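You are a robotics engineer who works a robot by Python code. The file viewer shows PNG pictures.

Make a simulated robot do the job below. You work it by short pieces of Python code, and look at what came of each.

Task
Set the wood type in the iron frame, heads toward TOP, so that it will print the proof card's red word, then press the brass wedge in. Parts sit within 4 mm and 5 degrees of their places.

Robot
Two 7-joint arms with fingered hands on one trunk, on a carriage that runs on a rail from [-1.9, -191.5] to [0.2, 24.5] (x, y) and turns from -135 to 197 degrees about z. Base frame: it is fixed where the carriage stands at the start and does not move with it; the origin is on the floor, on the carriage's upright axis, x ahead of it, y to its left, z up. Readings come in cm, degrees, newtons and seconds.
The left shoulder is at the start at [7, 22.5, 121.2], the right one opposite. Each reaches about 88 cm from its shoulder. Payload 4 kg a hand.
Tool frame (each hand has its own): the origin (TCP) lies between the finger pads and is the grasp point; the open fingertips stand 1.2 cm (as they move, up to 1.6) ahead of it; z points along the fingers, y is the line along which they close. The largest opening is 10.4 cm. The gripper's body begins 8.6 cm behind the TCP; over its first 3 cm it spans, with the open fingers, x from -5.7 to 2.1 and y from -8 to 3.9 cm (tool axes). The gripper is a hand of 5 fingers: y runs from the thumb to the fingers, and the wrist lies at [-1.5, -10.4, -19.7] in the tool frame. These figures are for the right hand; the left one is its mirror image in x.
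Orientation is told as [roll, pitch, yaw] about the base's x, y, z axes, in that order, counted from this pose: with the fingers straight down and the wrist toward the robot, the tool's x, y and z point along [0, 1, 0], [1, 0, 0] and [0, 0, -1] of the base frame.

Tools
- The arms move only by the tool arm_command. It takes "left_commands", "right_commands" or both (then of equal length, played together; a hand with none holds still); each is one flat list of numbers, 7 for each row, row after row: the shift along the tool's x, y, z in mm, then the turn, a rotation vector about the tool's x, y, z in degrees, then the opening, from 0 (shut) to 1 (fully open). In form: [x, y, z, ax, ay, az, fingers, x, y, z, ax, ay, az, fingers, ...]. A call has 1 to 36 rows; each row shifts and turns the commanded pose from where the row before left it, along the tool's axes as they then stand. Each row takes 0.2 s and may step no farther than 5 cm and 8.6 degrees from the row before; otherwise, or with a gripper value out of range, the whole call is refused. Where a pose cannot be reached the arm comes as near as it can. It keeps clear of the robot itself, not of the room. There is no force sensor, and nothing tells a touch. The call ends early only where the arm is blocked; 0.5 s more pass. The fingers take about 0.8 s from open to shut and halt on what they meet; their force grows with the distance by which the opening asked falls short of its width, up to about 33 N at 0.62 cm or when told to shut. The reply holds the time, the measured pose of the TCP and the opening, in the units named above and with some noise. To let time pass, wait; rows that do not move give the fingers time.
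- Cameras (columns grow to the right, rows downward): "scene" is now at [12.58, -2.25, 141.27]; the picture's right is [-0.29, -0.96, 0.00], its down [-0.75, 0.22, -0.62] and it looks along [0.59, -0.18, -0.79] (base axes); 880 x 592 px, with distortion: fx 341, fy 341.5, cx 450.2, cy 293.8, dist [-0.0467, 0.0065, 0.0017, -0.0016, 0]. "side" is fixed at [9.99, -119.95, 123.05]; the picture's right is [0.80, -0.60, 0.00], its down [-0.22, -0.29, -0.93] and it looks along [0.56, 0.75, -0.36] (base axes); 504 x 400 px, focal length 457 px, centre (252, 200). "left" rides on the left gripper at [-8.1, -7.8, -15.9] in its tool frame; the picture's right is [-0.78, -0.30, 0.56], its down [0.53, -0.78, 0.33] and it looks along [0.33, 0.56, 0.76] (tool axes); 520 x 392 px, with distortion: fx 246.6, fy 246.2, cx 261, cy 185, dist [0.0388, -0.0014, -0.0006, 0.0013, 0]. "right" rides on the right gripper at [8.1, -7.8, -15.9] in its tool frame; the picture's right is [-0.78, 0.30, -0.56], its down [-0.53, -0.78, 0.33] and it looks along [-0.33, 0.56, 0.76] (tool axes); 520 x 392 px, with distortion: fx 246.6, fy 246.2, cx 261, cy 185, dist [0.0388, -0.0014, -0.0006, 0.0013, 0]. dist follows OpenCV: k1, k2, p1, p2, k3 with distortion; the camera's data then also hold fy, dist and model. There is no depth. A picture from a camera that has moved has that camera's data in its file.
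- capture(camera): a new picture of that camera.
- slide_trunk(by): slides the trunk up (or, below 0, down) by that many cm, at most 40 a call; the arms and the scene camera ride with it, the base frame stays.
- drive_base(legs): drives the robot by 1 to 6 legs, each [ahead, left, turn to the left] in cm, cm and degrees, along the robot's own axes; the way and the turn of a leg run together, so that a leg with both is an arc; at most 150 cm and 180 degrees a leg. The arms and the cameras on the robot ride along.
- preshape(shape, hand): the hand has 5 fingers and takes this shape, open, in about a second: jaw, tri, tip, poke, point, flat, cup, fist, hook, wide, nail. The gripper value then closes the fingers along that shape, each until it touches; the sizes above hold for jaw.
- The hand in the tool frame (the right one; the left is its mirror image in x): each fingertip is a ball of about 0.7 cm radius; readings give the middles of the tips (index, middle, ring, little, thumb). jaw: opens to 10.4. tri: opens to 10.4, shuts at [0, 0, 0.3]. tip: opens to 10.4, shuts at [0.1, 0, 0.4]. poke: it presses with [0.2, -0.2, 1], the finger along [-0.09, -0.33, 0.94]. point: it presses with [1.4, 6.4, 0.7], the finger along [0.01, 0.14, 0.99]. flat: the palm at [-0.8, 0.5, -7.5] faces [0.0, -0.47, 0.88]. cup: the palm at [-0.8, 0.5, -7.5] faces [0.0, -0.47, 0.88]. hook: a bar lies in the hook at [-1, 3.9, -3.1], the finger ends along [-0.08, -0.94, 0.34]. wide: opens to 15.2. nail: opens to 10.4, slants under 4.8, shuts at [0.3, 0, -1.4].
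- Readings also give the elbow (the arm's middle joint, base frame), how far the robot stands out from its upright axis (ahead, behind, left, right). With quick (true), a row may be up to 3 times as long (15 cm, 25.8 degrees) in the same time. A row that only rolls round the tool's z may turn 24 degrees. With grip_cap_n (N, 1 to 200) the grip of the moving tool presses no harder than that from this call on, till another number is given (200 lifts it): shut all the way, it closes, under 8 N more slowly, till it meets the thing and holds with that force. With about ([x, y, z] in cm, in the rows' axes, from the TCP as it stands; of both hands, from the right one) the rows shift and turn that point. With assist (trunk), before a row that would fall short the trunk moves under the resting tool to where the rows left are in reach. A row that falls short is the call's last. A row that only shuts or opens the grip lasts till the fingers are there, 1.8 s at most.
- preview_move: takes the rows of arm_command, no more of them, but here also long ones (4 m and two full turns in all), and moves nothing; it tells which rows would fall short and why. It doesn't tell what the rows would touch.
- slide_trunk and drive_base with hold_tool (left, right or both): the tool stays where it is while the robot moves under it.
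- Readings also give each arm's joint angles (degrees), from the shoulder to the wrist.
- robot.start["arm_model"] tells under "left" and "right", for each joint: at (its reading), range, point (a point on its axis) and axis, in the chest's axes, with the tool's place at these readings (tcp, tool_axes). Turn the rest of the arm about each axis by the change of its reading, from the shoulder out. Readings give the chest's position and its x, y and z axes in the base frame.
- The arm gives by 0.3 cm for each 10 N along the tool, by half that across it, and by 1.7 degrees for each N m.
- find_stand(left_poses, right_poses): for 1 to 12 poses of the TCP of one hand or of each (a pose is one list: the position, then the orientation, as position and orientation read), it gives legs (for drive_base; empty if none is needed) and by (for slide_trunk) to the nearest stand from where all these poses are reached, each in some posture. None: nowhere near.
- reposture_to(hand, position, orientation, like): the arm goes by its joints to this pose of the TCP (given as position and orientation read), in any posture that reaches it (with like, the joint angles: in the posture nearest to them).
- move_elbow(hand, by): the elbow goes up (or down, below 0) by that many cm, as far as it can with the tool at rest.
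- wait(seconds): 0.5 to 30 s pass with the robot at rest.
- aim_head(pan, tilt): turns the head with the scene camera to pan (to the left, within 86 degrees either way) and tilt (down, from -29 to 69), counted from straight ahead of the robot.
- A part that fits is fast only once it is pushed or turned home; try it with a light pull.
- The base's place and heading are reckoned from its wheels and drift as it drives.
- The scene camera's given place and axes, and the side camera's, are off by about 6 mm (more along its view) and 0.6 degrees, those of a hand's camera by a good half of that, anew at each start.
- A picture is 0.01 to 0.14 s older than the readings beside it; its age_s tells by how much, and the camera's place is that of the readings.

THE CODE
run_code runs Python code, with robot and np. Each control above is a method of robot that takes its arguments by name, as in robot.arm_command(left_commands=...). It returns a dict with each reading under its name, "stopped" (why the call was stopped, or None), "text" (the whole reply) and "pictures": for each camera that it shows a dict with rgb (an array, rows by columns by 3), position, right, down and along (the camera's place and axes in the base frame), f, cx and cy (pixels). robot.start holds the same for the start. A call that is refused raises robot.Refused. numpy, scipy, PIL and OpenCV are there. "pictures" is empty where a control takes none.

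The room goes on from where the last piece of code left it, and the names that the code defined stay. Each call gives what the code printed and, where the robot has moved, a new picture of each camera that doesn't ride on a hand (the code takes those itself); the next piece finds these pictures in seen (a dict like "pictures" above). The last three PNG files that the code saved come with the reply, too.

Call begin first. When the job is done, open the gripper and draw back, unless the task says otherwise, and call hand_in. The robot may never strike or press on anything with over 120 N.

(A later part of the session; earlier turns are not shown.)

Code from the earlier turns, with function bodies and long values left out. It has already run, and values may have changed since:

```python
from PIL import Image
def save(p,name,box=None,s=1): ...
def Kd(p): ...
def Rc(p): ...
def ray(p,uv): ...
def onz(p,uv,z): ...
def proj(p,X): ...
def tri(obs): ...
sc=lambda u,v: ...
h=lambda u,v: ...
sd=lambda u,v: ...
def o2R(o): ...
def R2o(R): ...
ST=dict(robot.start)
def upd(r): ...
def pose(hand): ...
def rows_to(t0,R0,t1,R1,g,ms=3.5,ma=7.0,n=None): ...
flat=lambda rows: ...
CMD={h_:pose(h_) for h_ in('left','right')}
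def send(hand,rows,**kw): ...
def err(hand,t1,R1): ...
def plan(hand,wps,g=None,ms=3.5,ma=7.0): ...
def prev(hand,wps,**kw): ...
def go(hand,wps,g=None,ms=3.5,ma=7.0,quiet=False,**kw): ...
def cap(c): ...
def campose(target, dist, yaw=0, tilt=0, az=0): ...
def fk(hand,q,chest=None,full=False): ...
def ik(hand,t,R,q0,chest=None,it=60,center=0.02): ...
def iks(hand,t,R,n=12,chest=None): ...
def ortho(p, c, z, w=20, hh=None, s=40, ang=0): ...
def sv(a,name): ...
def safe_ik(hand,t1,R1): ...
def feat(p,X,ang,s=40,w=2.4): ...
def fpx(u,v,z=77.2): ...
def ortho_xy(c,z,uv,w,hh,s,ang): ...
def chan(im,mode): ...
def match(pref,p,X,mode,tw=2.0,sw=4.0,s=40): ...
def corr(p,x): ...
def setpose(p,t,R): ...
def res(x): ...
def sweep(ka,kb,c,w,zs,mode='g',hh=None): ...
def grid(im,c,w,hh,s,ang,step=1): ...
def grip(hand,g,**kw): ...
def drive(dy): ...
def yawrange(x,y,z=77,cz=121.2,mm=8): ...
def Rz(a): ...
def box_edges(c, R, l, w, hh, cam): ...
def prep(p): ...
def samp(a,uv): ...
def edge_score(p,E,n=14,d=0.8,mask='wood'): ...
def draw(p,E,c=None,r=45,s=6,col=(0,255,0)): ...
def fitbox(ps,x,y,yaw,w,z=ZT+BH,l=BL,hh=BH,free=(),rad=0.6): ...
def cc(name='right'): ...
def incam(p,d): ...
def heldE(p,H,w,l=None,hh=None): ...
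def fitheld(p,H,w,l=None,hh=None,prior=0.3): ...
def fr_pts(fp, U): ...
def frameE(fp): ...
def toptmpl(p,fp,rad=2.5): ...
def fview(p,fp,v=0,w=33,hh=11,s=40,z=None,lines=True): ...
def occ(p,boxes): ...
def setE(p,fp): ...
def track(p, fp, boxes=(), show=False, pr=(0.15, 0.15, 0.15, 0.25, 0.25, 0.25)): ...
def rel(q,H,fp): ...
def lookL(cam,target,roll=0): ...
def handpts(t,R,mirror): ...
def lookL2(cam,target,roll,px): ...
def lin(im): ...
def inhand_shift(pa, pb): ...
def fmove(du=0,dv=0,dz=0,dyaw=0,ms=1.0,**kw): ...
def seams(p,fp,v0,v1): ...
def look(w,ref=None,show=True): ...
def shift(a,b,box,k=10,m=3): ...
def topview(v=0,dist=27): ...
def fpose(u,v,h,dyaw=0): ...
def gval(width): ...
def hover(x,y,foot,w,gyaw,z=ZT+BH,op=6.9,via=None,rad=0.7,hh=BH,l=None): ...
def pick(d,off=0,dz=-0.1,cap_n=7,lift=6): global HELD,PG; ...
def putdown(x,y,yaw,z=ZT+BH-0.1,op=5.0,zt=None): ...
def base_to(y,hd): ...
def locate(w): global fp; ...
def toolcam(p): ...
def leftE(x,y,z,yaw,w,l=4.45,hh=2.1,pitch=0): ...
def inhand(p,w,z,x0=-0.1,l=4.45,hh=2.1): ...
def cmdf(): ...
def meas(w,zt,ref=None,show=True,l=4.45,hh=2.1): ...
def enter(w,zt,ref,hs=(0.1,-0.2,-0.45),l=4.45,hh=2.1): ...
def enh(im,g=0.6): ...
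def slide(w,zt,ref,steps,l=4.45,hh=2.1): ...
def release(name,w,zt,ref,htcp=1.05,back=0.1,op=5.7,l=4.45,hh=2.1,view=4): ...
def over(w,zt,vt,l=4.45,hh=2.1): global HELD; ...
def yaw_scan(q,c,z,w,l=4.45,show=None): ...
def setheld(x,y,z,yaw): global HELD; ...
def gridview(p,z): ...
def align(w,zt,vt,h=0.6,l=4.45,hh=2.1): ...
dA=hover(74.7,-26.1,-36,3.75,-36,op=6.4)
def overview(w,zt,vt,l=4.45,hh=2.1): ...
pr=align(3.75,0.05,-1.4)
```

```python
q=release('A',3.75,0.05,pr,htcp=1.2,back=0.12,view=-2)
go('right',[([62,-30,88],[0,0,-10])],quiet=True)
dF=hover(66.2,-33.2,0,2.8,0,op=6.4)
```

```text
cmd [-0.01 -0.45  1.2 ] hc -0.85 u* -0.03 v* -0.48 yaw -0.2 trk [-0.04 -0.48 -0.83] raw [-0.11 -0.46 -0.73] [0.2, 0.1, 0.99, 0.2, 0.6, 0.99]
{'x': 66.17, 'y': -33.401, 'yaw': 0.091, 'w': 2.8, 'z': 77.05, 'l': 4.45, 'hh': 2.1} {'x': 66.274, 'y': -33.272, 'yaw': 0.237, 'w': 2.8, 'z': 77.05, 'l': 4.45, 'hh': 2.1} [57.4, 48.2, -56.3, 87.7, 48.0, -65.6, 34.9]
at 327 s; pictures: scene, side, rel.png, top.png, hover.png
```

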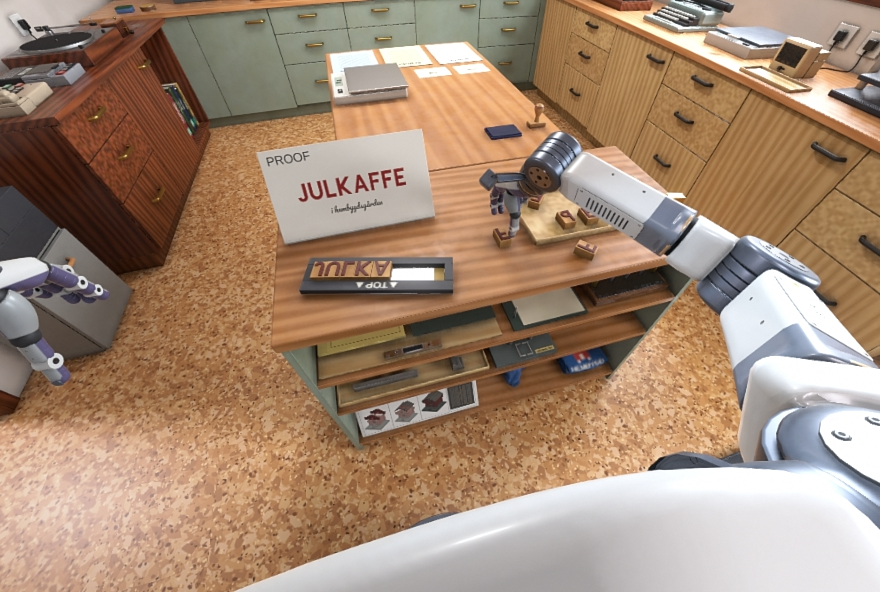

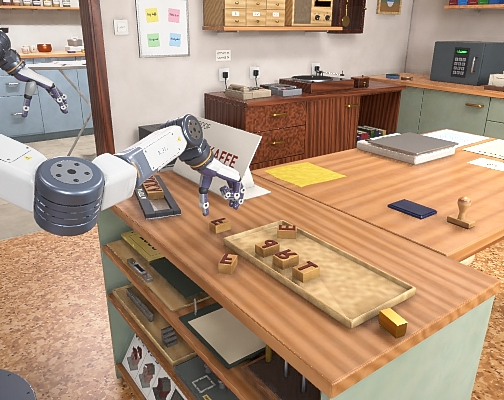

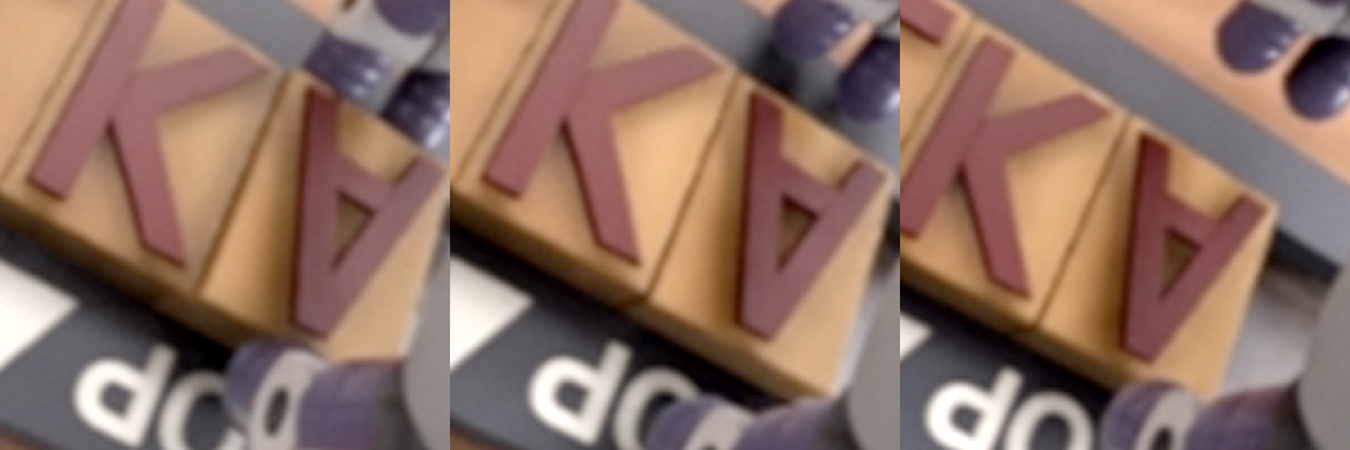

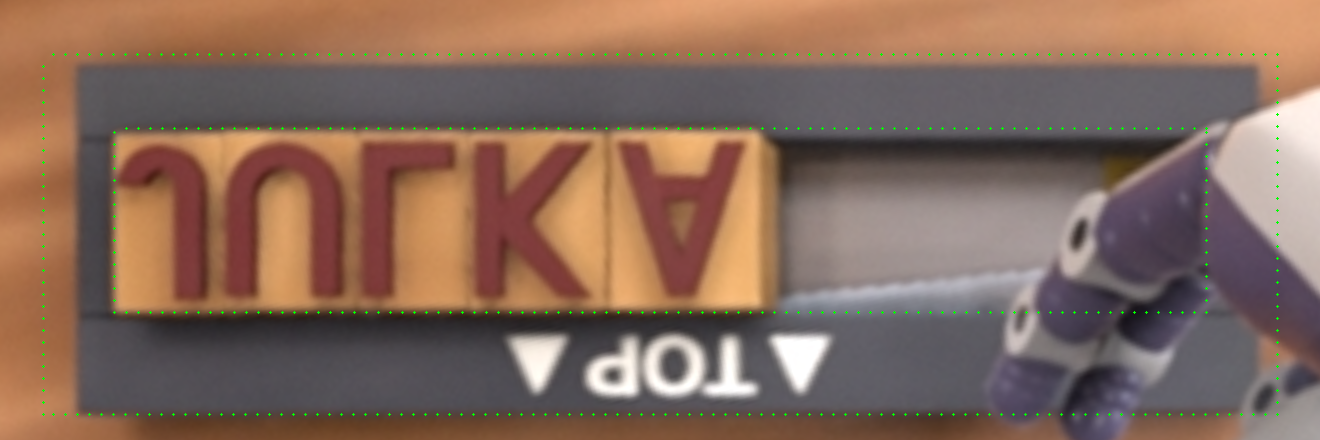

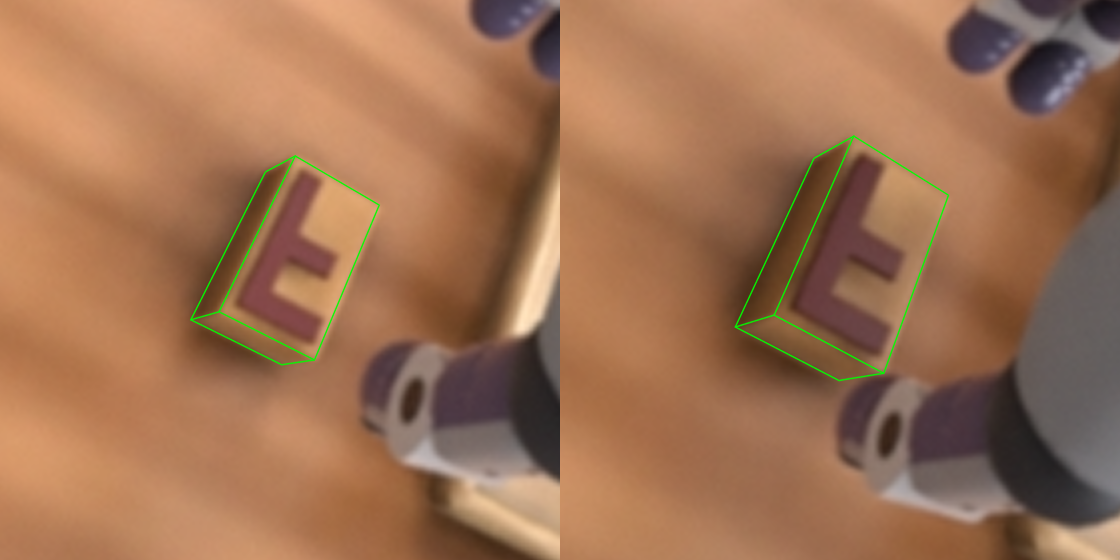

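```python
gy=pick(dF,dz=-0.05,lift=7)
v,yc,ys=overview(2.8,0.05,-3.9)
```

```text
grip 3.94 [[0.82, 2.56, 0.44], [-0.84, 2.55, 0.4], [-0.08, -2.89, 0.27]] {'x': 66.196, 'y': -33.265, 'yaw': -0.51, 'w': 2.8, 'z': 77.05, 'l': 4.45, 'hh': 2.1}
incam [-0.33  3.18 18.9 ] shift [-0.1, 0.7, 0.99, -0.1, 0.6, 0.99] 3.93
in hand [ 0.13 -0.02  0.05 -0.14] finger centre -0.21 grasp shift [-0.4, 0.4, 0.98, -0.7, -0.3, 0.99]
yaw scan -1.75
at 336 s; pictures: scene, side, pick.png, inhand.png
```

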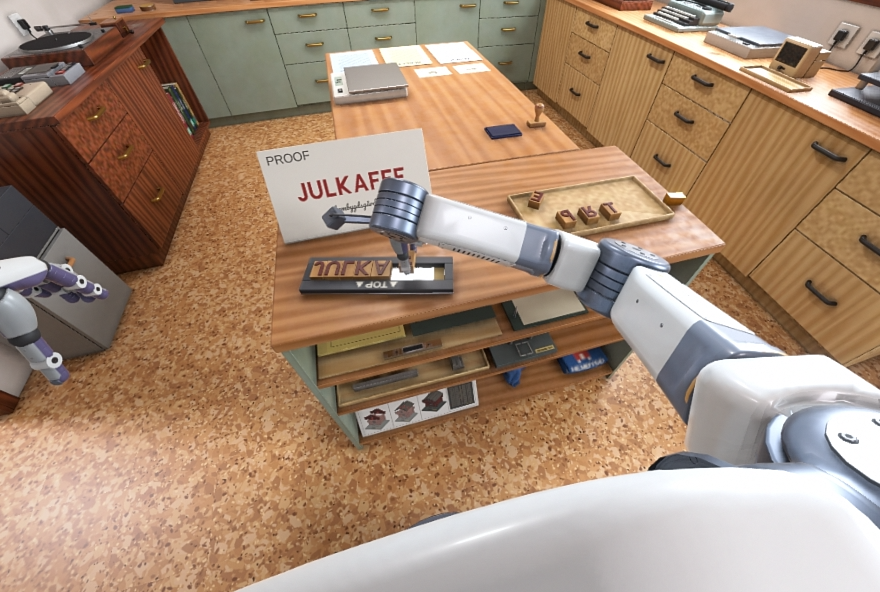

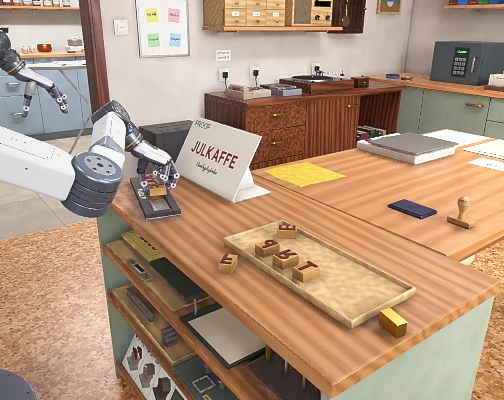

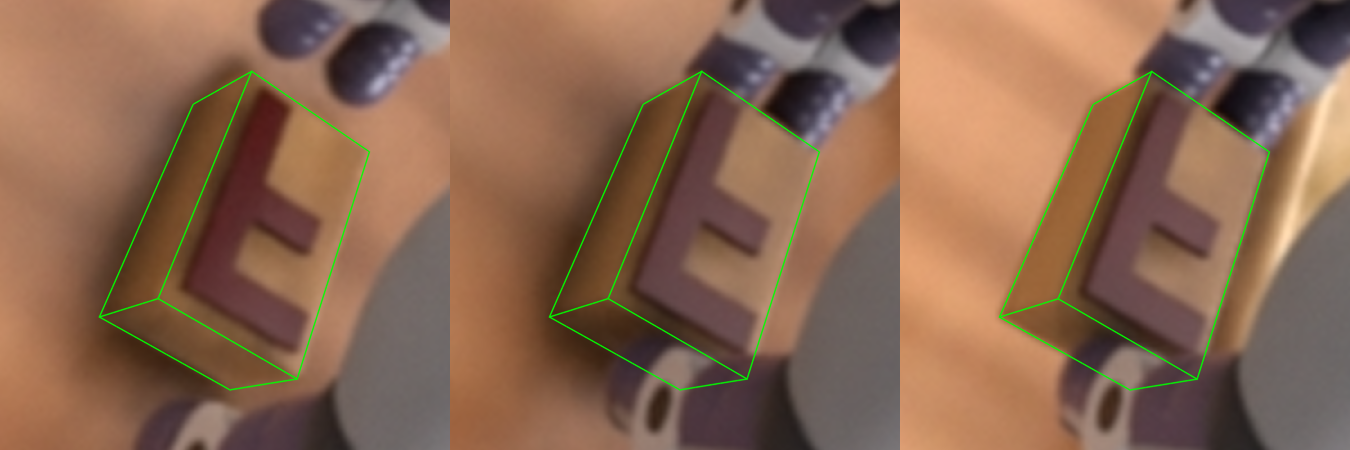

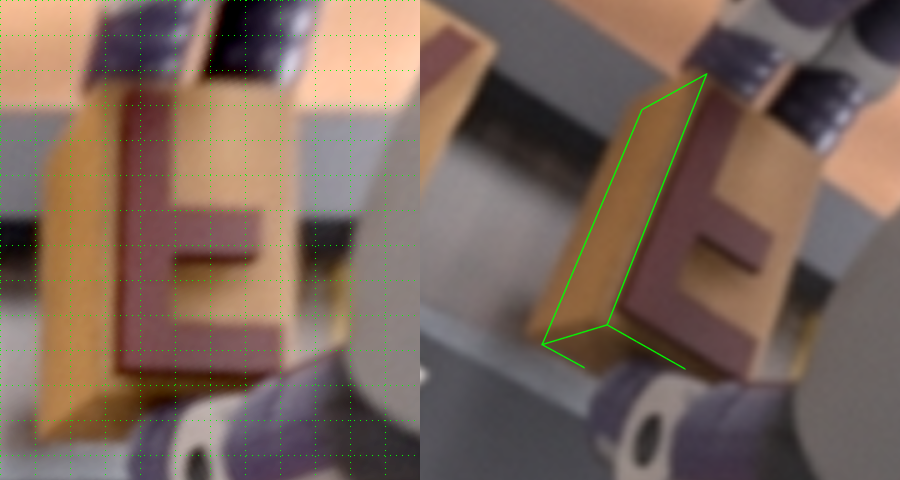

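```python
setheld(0.0,0.27,0.2,-1.0)
pr=align(2.8,0.2,-4.7)
p,vs=enter(2.8,0.2,pr,hs=(0.1,-0.2,-0.45))
```

```text
cmd [ 0.  -4.7  2.5] hc 0.60 u* -0.22 v* -4.38 yaw -1.4 trk [-0.12 -4.48  0.39] raw [-0.15 -4.51  0.56] 
cmd [ 0.15 -5.02  2.5 ] hc 0.60 u* -0.13 v* -4.71 yaw 0.4 trk [-0.05 -4.79  0.42] raw [-0.1  -4.76  0.53] 
cmd [ 0.22 -5.02  2.5 ] hc 0.60 u* 0.00 v* -4.84 yaw 0.2 trk [ 0.1  -4.93  0.4 ] raw [ 0.06 -4.9   0.41] 
cmd [ 0.14 -4.88  2.5 ] hc 0.60 u* 0.01 v* -4.74 yaw 0.1 trk [ 0.12 -4.85  0.37] raw [ 0.23 -4.87  0.51] 
cmd [ 0.07 -4.88  2.5 ] hc 0.60 u* -0.09 v* -4.73 yaw 0.3 trk [-0.01 -4.81  0.43] raw [-0.01 -4.82  0.57] 
cmd [ 0.07 -4.88  2.  ] hc 0.10 u* -0.05 v* -4.71 yaw 0.1 trk [ 0.07 -4.82 -0.14] raw [ 0.12 -4.76 -0.02] [0.0, 0.2, 0.99, -0.7, -0.2, 0.99]
cmd [ 0.07 -4.88  1.7 ] hc -0.20 u* -0.13 v* -4.69 yaw 0.1 trk [ 0.01 -4.83 -0.51] raw [ 0.04 -4.85 -0.43] [-0.4, 0.2, 0.99, -1.3, -0.5, 0.97]
cmd [ 0.07 -4.88  1.45] hc -0.45 u* -0.04 v* -4.72 yaw 0.1 trk [ 0.05 -4.81 -0.65] raw [ 0.01 -4.77 -0.5 ] [-0.7, 0.6, 0.98, -1.8, 0.1, 0.97]
at 341 s; pictures: scene, side, enter.png
```

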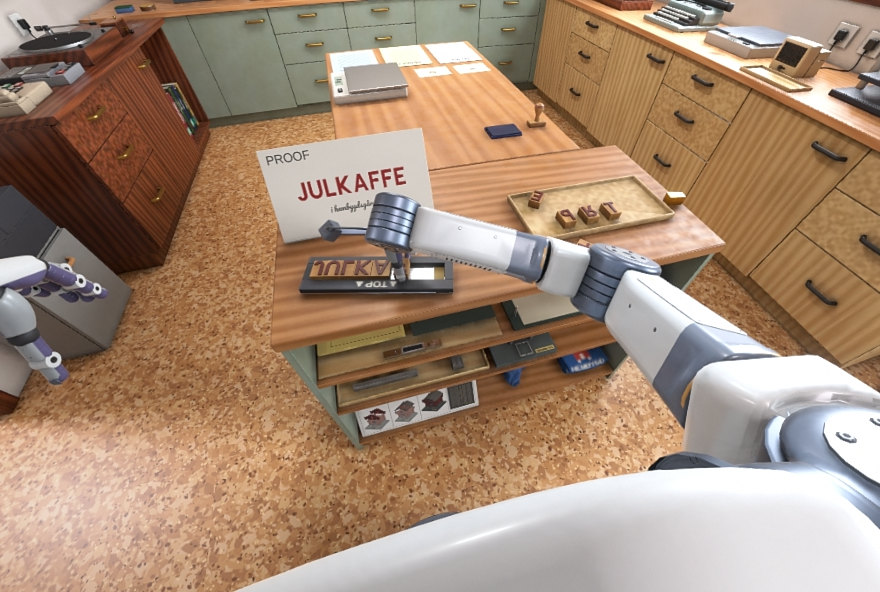

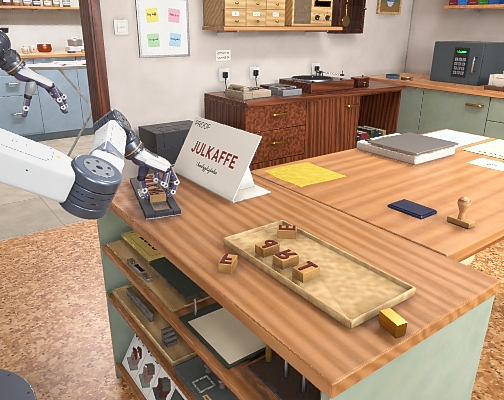

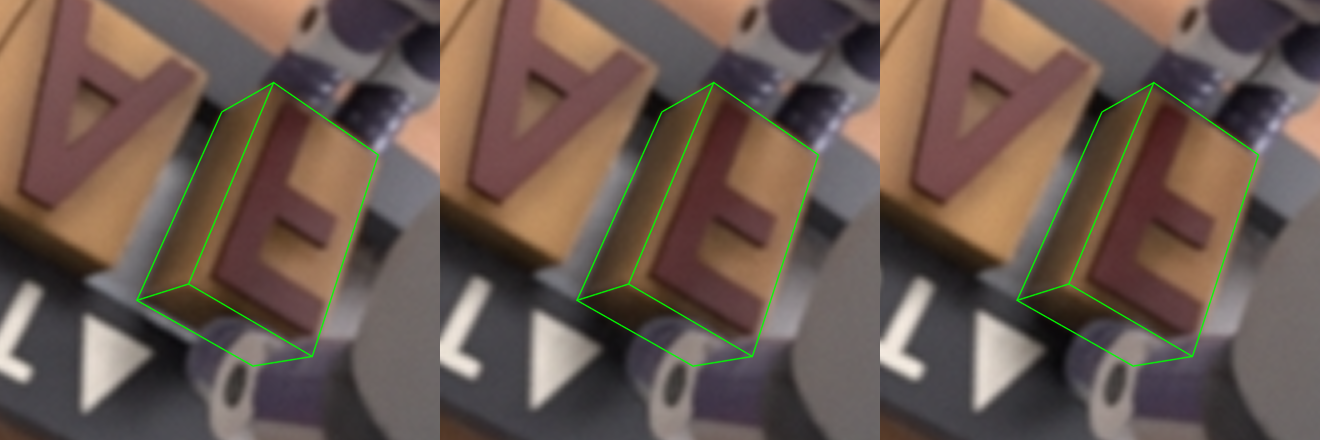

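```python
pp=cc();fmove(du=-0.08,dz=-0.15,quiet=True);p,us,vs,yw=meas(2.8,0.2,pr);print(shift(pp,p,(190,195,222,230),m=6))
sv(np.hstack([enh(draw(x,[],c=(236,232),r=42,s=5.5)) for x in(pr,pp,p)]),'a.png')
```

```text
cmd [-0.01 -4.88  1.3 ] hc -0.60 u* 0.01 v* -4.80 yaw 0.1 trk [ 0.04 -4.83 -0.67] raw [-0.02 -4.79 -0.51] [-0.6, 0.5, 0.98, -1.8, -0.1, 0.97]
(-0.20000000000000018, -0.2999999999999998, 1.0)
at 341 s; pictures: scene, side, a.png
```

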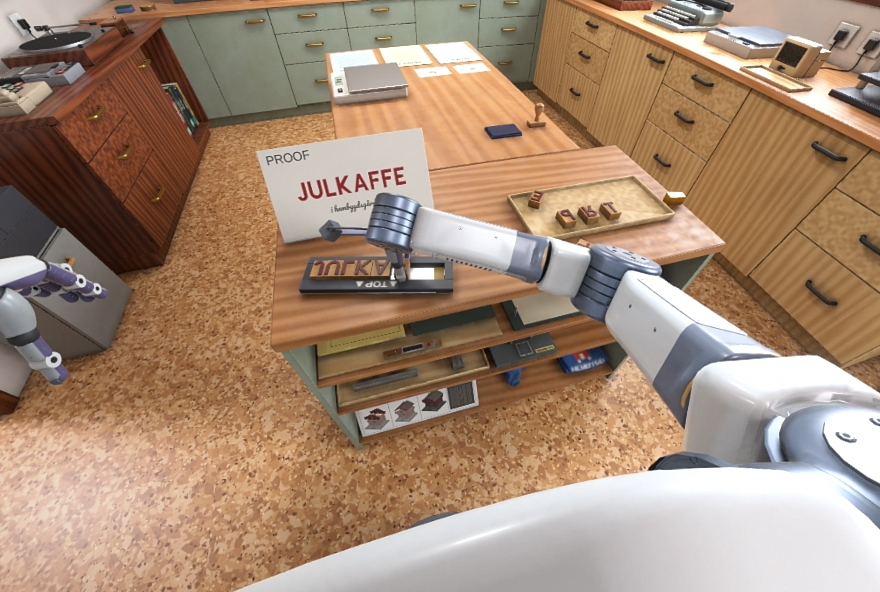

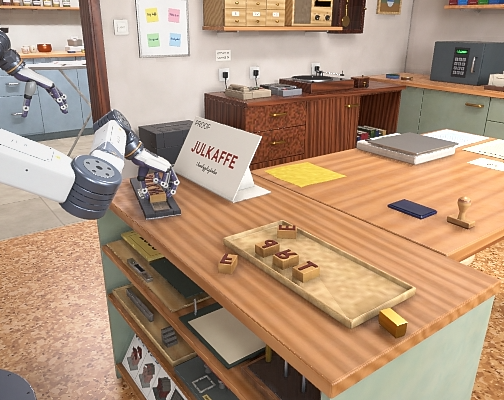

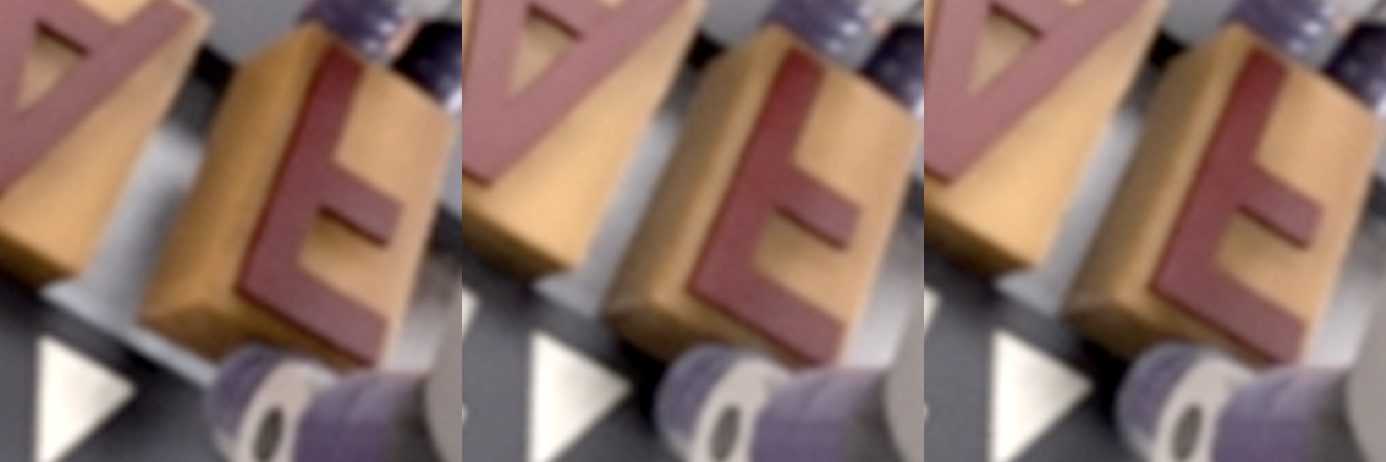

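```python
fmove(dz=0.2,quiet=True)
p=slide(2.8,0.2,pr,(0.6,0.2,0.15,0.12))
```

```text
cmd [-0.01 -4.28  1.5 ] hc -0.40 u* -0.16 v* -4.09 yaw 0.3 trk [-0.06 -4.18 -0.61] raw [ 0.02 -4.25 -0.57] [0.2, 0.2, 0.99, -0.1, 0.1, 0.97]
  dv 0.6 nb shift (8.2, 4.899999999999999, 0.93)
cmd [-0.01 -4.08  1.5 ] hc -0.40 u* -0.15 v* -3.91 yaw 0.3 trk [-0.05 -4.01 -0.61] raw [-0.03 -4.04 -0.6 ] [0.1, 0.2, 0.99, -0.1, 0.1, 0.97]
  dv 0.2 nb shift (2.0, 1.4000000000000004, 0.99)
cmd [-0.01 -3.93  1.5 ] hc -0.40 u* -0.15 v* -3.74 yaw 0.3 trk [-0.05 -3.83 -0.61] raw [-0.09 -3.86 -0.67] [0.2, 0.2, 0.99, -0.2, -0.1, 0.98]
  dv 0.15 nb shift (1.5999999999999996, 1.3000000000000007, 0.99)
cmd [-0.01 -3.81  1.5 ] hc -0.40 u* -0.16 v* -3.71 yaw 0.3 trk [-0.06 -3.81 -0.6 ] raw [-0.09 -3.83 -0.66] [0.1, 0.1, 0.99, -0.3, -0.2, 0.97]
  dv 0.12 nb shift (0.1999999999999993, 0.09999999999999964, 1.0)
at 344 s; pictures: scene, side, slide.png
```

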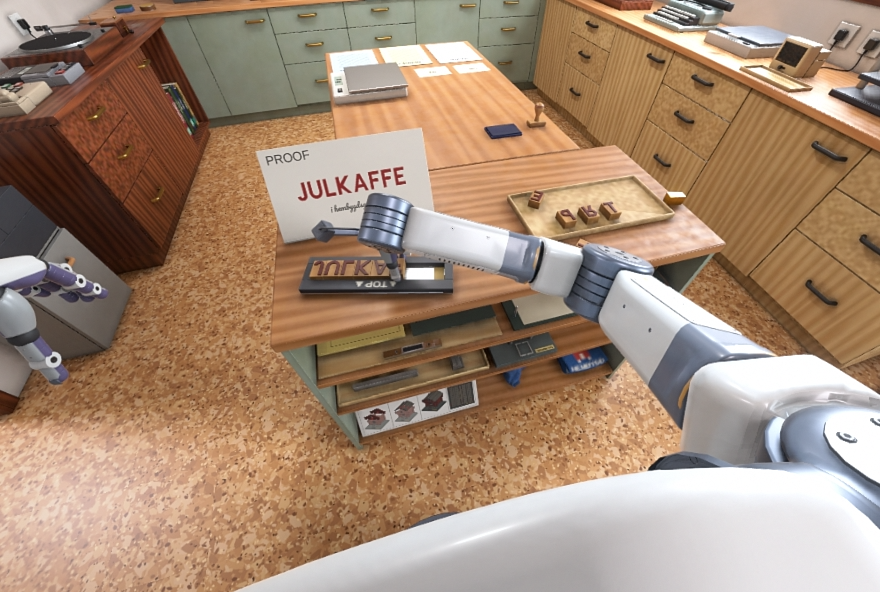

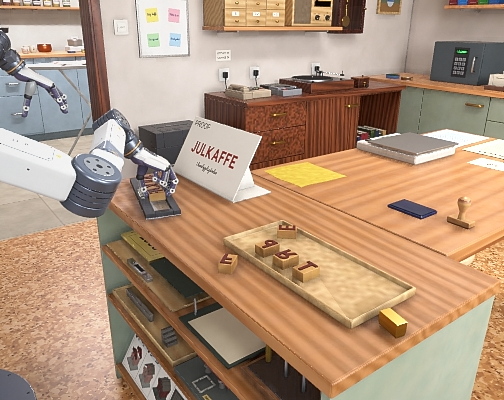

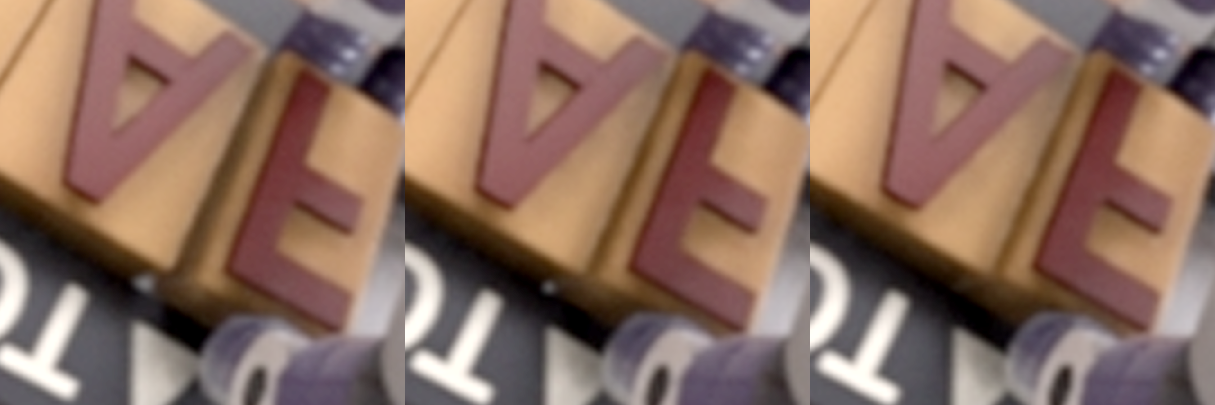

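```python
q=release('F',2.8,0.2,pr,htcp=1.2,back=0.08,view=-4)
go('right',[([56,-40,88],[0,0,10])],quiet=True)
dF=hover(57.4,-50.0,38,2.8,38,op=6.2)
```

```text
cmd [-0.01 -3.89  1.2 ] hc -0.70 u* 0.00 v* -3.81 yaw 0.2 trk [-0.03 -3.77 -0.62] raw [-0.09 -3.8  -0.64] [0.4, 0.4, 0.99, -0.1, -0.1, 0.98]
{'x': 57.052, 'y': -50.042, 'yaw': 39.913, 'w': 2.8, 'z': 77.05, 'l': 4.45, 'hh': 2.1} {'x': 57.236, 'y': -50.044, 'yaw': 39.6, 'w': 2.8, 'z': 77.05, 'l': 4.45, 'hh': 2.1} [37.8, 63.6, -28.4, 76.2, 91.4, -68.7, -43.4]
at 355 s; pictures: scene, side, rel.png, top.png, hover.png
```

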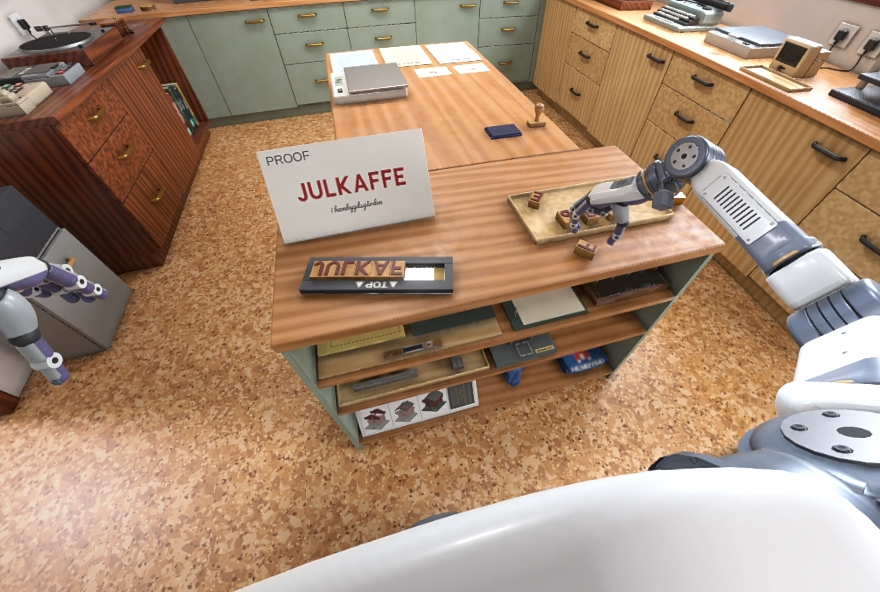

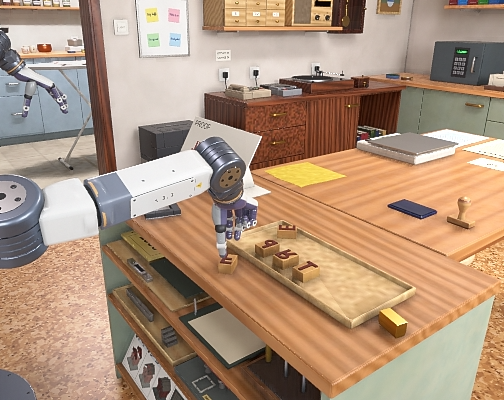

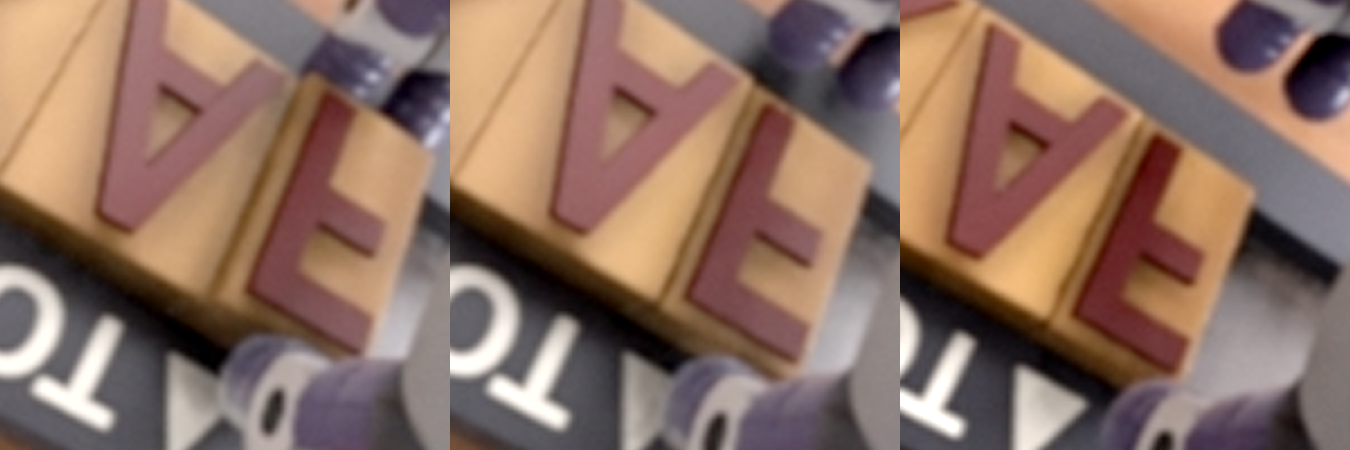

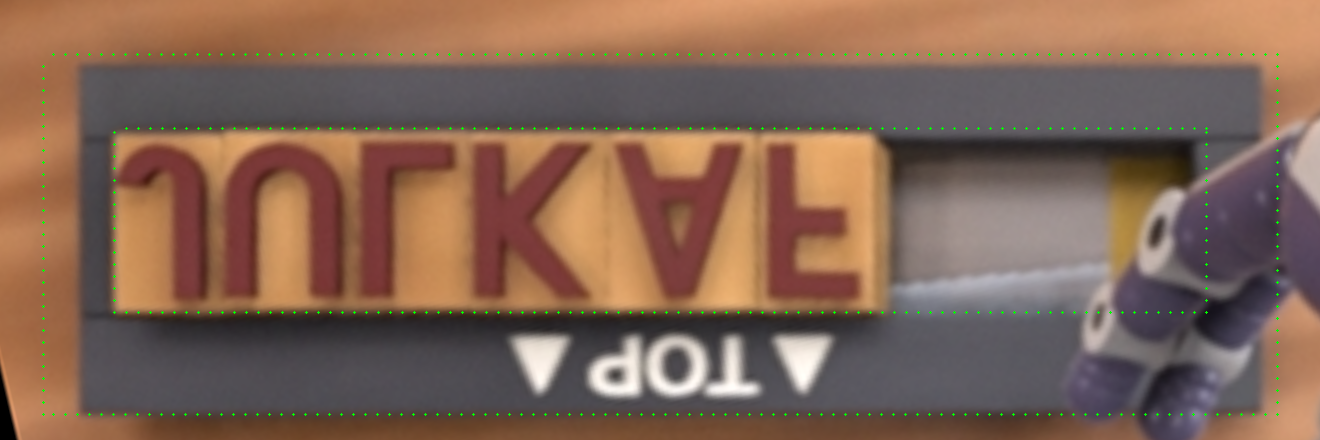

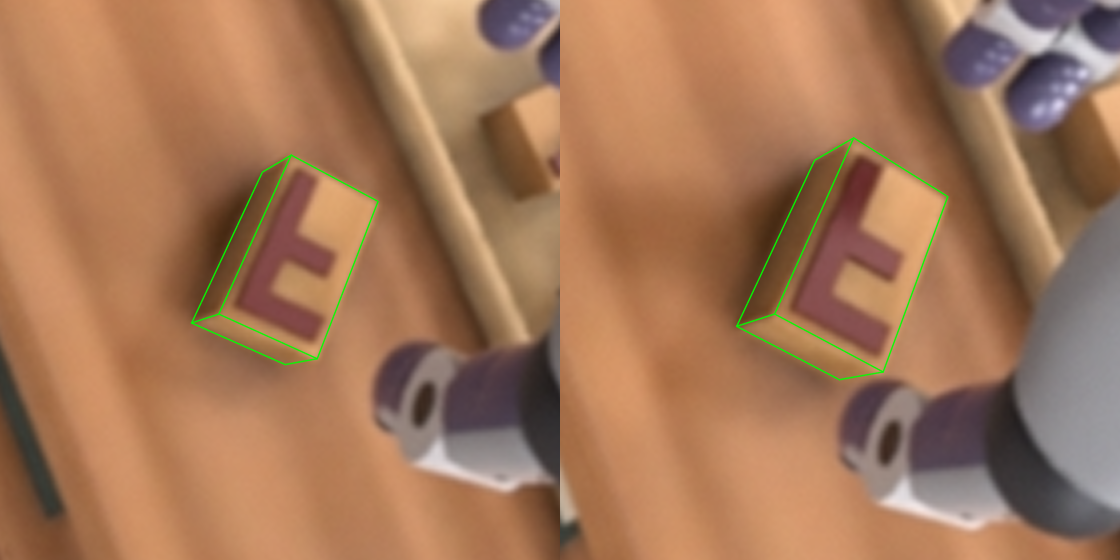

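```python
gy=pick(dF,dz=-0.03,lift=8)
print(ST['right_elbow'])
go('right',[([57,-32,85],[0,0,0])],ms=2.5,ma=6,quiet=True)
v,yc,ys=overview(2.8,0.1,-6.7);print(ST['right_joint angles'])
```

```text
grip 4.13 [[0.79, 2.72, 0.37], [-0.83, 2.65, 0.38], [-0.02, -3.01, 0.29]] {'x': 57.348, 'y': -50.145, 'yaw': 41.277, 'w': 2.8, 'z': 77.05, 'l': 4.45, 'hh': 2.1}
incam [-0.09  3.07 19.03] shift [-0.4, -1.0, 0.99, -0.1, -0.6, 0.99] 4.06
[18.69, -56.03, 98.82]
in hand [ 0.14 -0.01  0.1   0.65] finger centre -0.14 grasp shift [-0.1, -1.3, 0.97, 0.1, -0.7, 0.93]
yaw scan 0.5
[51.7, 22.3, -55.3, 99.1, 20.1, -97.7, 66.6]
at 365 s; pictures: scene, side, pick.png, inhand.png
```

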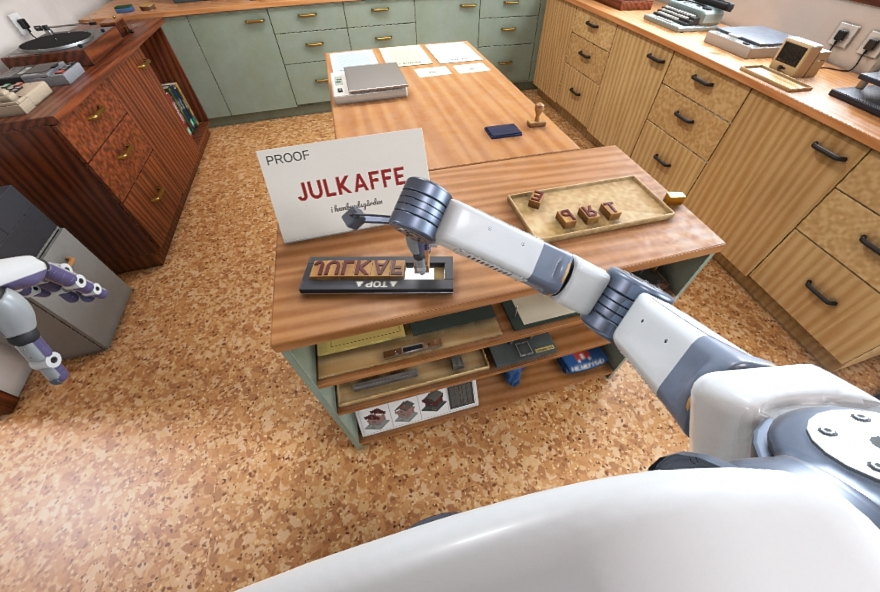

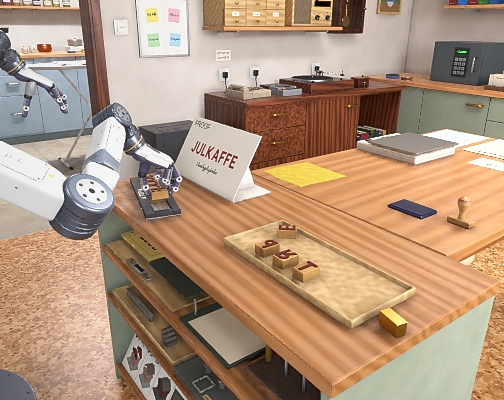

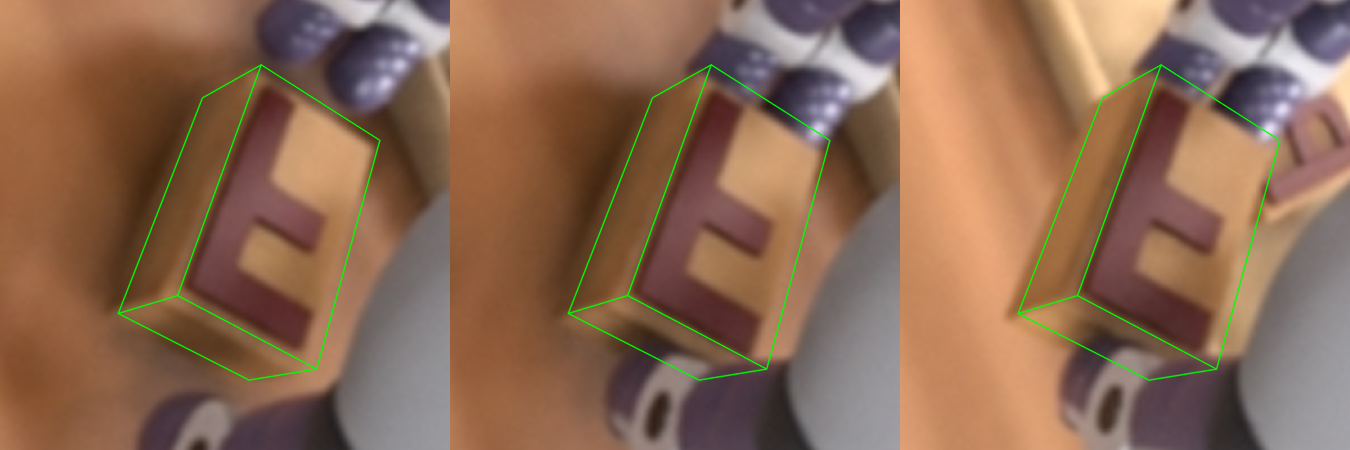

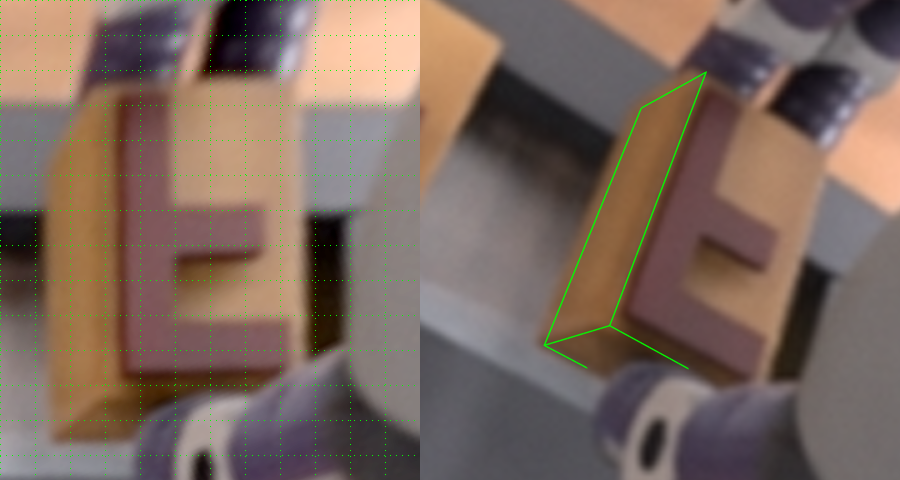

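```python
print(ST['right_elbow']);r=upd(robot.move_elbow(hand='right',by=6));print(ST['right_elbow'],ST['right_joint angles'],err('right',*CMD['right']))
setheld(0.04,0.16,0.15,0.6)
pr=align(2.8,0.15,-7.5)
p,vs=enter(2.8,0.15,pr,hs=(0.1,-0.2,-0.45))
```

```text
[32.67, -37.28, 89.81]
[35.14, -39.93, 95.62] [62.9, 27.5, -70.6, 99.1, 30.6, -92.4, 77.6] (array([-0.09, -0.09, -0.27]), array([-0.16,  0.15,  0.1 ]))
cmd [ 0.   -7.5   2.55] hc 0.60 u* -0.15 v* -7.21 yaw 0.5 trk [ 0.03 -7.38  0.21] raw [ 0.06 -7.48  0.22] 
cmd [ 0.08 -7.79  2.55] hc 0.60 u* 0.02 v* -7.48 yaw -0.0 trk [ 0.2  -7.64  0.23] raw [ 0.03 -7.59  0.3 ] 
cmd [-0.01 -7.79  2.55] hc 0.60 u* -0.08 v* -7.46 yaw 0.0 trk [ 0.1  -7.63  0.22] raw [ 0.05 -7.7   0.28] 
cmd [-0.01 -7.79  2.05] hc 0.10 u* -0.07 v* -7.51 yaw -0.0 trk [ 0.07 -7.64 -0.2 ] raw [ 0.06 -7.72 -0.21] [-0.3, 0.3, 0.98, -1.3, -0.1, 0.96]
cmd [-0.01 -7.79  1.75] hc -0.20 u* -0.18 v* -7.60 yaw -0.2 trk [ 0.   -7.77 -0.59] raw [ 0.03 -7.77 -0.54] [-0.8, 0.3, 0.96, -1.6, -0.2, 0.96]
cmd [-0.01 -7.79  1.5 ] hc -0.45 u* -0.04 v* -7.66 yaw -0.0 trk [ 0.05 -7.76 -0.65] raw [ 0.03 -7.89 -0.7 ] [-0.9, 0.4, 0.96, -1.8, 0.1, 0.96]
at 370 s; pictures: scene, side, enter.png
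```

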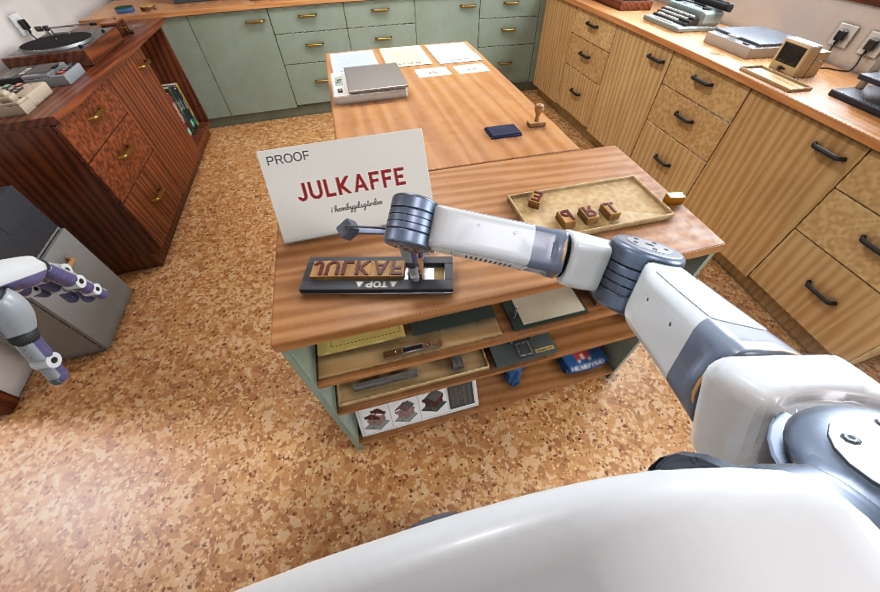

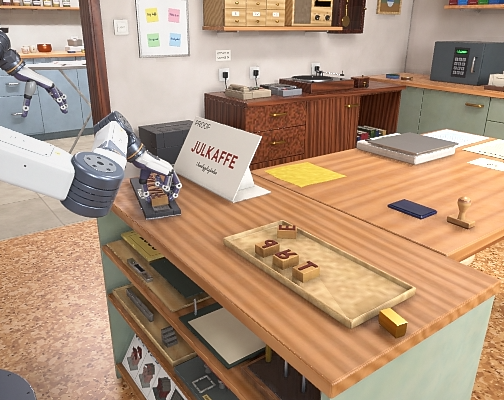

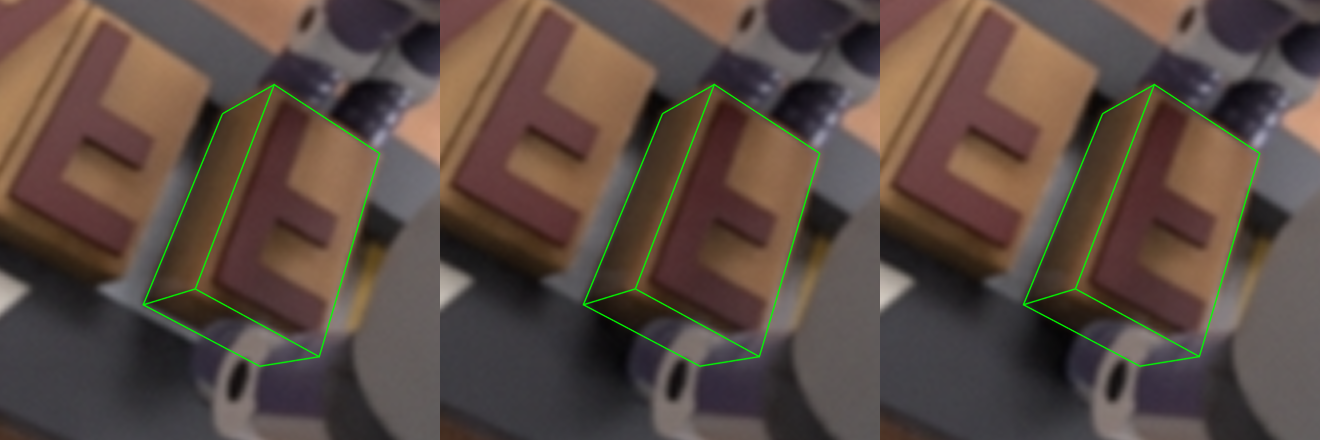

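```python
fmove(dz=0.1,du=-0.05,quiet=True)
p=slide(2.8,0.15,pr,(0.6,0.2,0.15,0.12))
```

```text
cmd [-0.06 -7.19  1.6 ] hc -0.35 u* -0.18 v* -7.04 yaw -0.0 trk [-0.04 -7.18 -0.65] raw [-0.03 -7.31 -0.56] [-0.7, 0.5, 0.96, -1.3, 0.2, 0.96]
  dv 0.6 nb shift (7.5, 3.1000000000000014, 0.97)
cmd [-0.06 -6.99  1.6 ] hc -0.35 u* -0.13 v* -6.95 yaw -0.0 trk [ 0.02 -7.09 -0.66] raw [-0.   -7.19 -0.57] [-0.8, 0.4, 0.97, -1.3, 0.3, 0.96]
  dv 0.2 nb shift (0.6999999999999993, 1.1999999999999993, 0.99)
cmd [-0.06 -6.84  1.6 ] hc -0.35 u* -0.13 v* -6.74 yaw -0.2 trk [ 0.02 -6.88 -0.67] raw [ 0.03 -6.9  -0.58] [-0.8, 0.3, 0.97, -1.2, 0.2, 0.97]
  dv 0.15 nb shift (2.6999999999999993, 1.5999999999999996, 0.99)
cmd [-0.06 -6.72  1.6 ] hc -0.35 u* -0.13 v* -6.71 yaw -0.2 trk [ 0.02 -6.85 -0.67] raw [ 0.03 -6.87 -0.58] [-0.7, 0.4, 0.97, -1.3, 0.2, 0.96]
  dv 0.12 nb shift (0.1999999999999993, 0.09999999999999964, 1.0)
at 373 s; pictures: scene, side, slide.png
```

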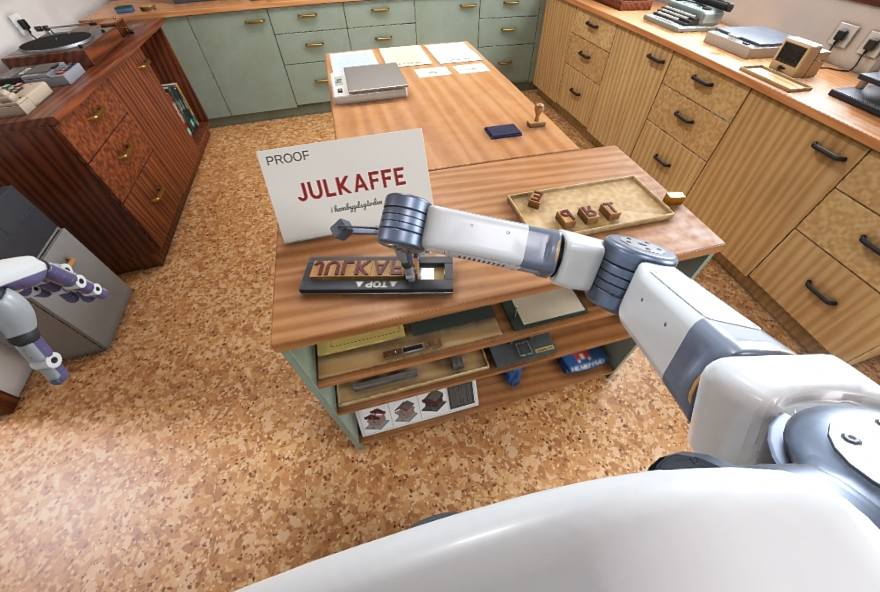

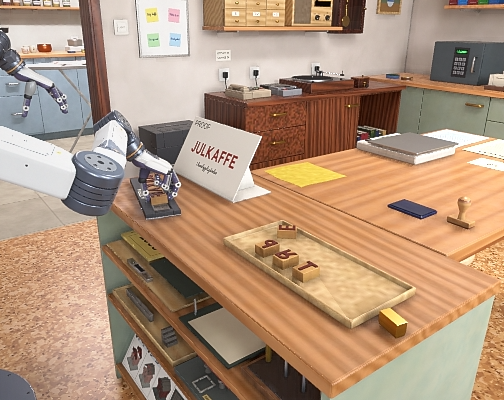

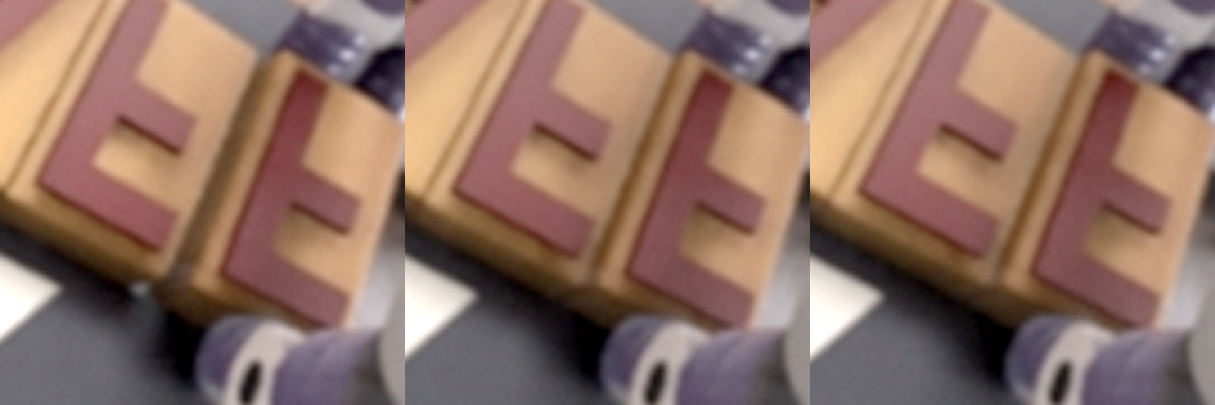

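```python
p=slide(2.8,0.15,pr,(0.14,))
q=release('F',2.8,0.15,pr,htcp=1.25,back=0.12,view=-6)
```

```text
cmd [-0.06 -6.58  1.6 ] hc -0.35 u* -0.11 v* -6.62 yaw -0.2 trk [ 0.04 -6.76 -0.67] raw [ 0.03 -6.76 -0.58] [-0.1, 0.9, 0.98, -0.8, 0.5, 0.96]
  dv 0.14 nb shift (1.0, 0.5, 1.0)
cmd [-0.06 -6.7   1.25] hc -0.70 u* 0.04 v* -6.75 yaw -0.2 trk [ 0.02 -6.74 -0.67] raw [ 0.02 -6.76 -0.59] [0.2, 0.7, 0.98, -0.3, 0.5, 0.99]
at 379 s; pictures: scene, side, slide.png, rel.png, top.png
```

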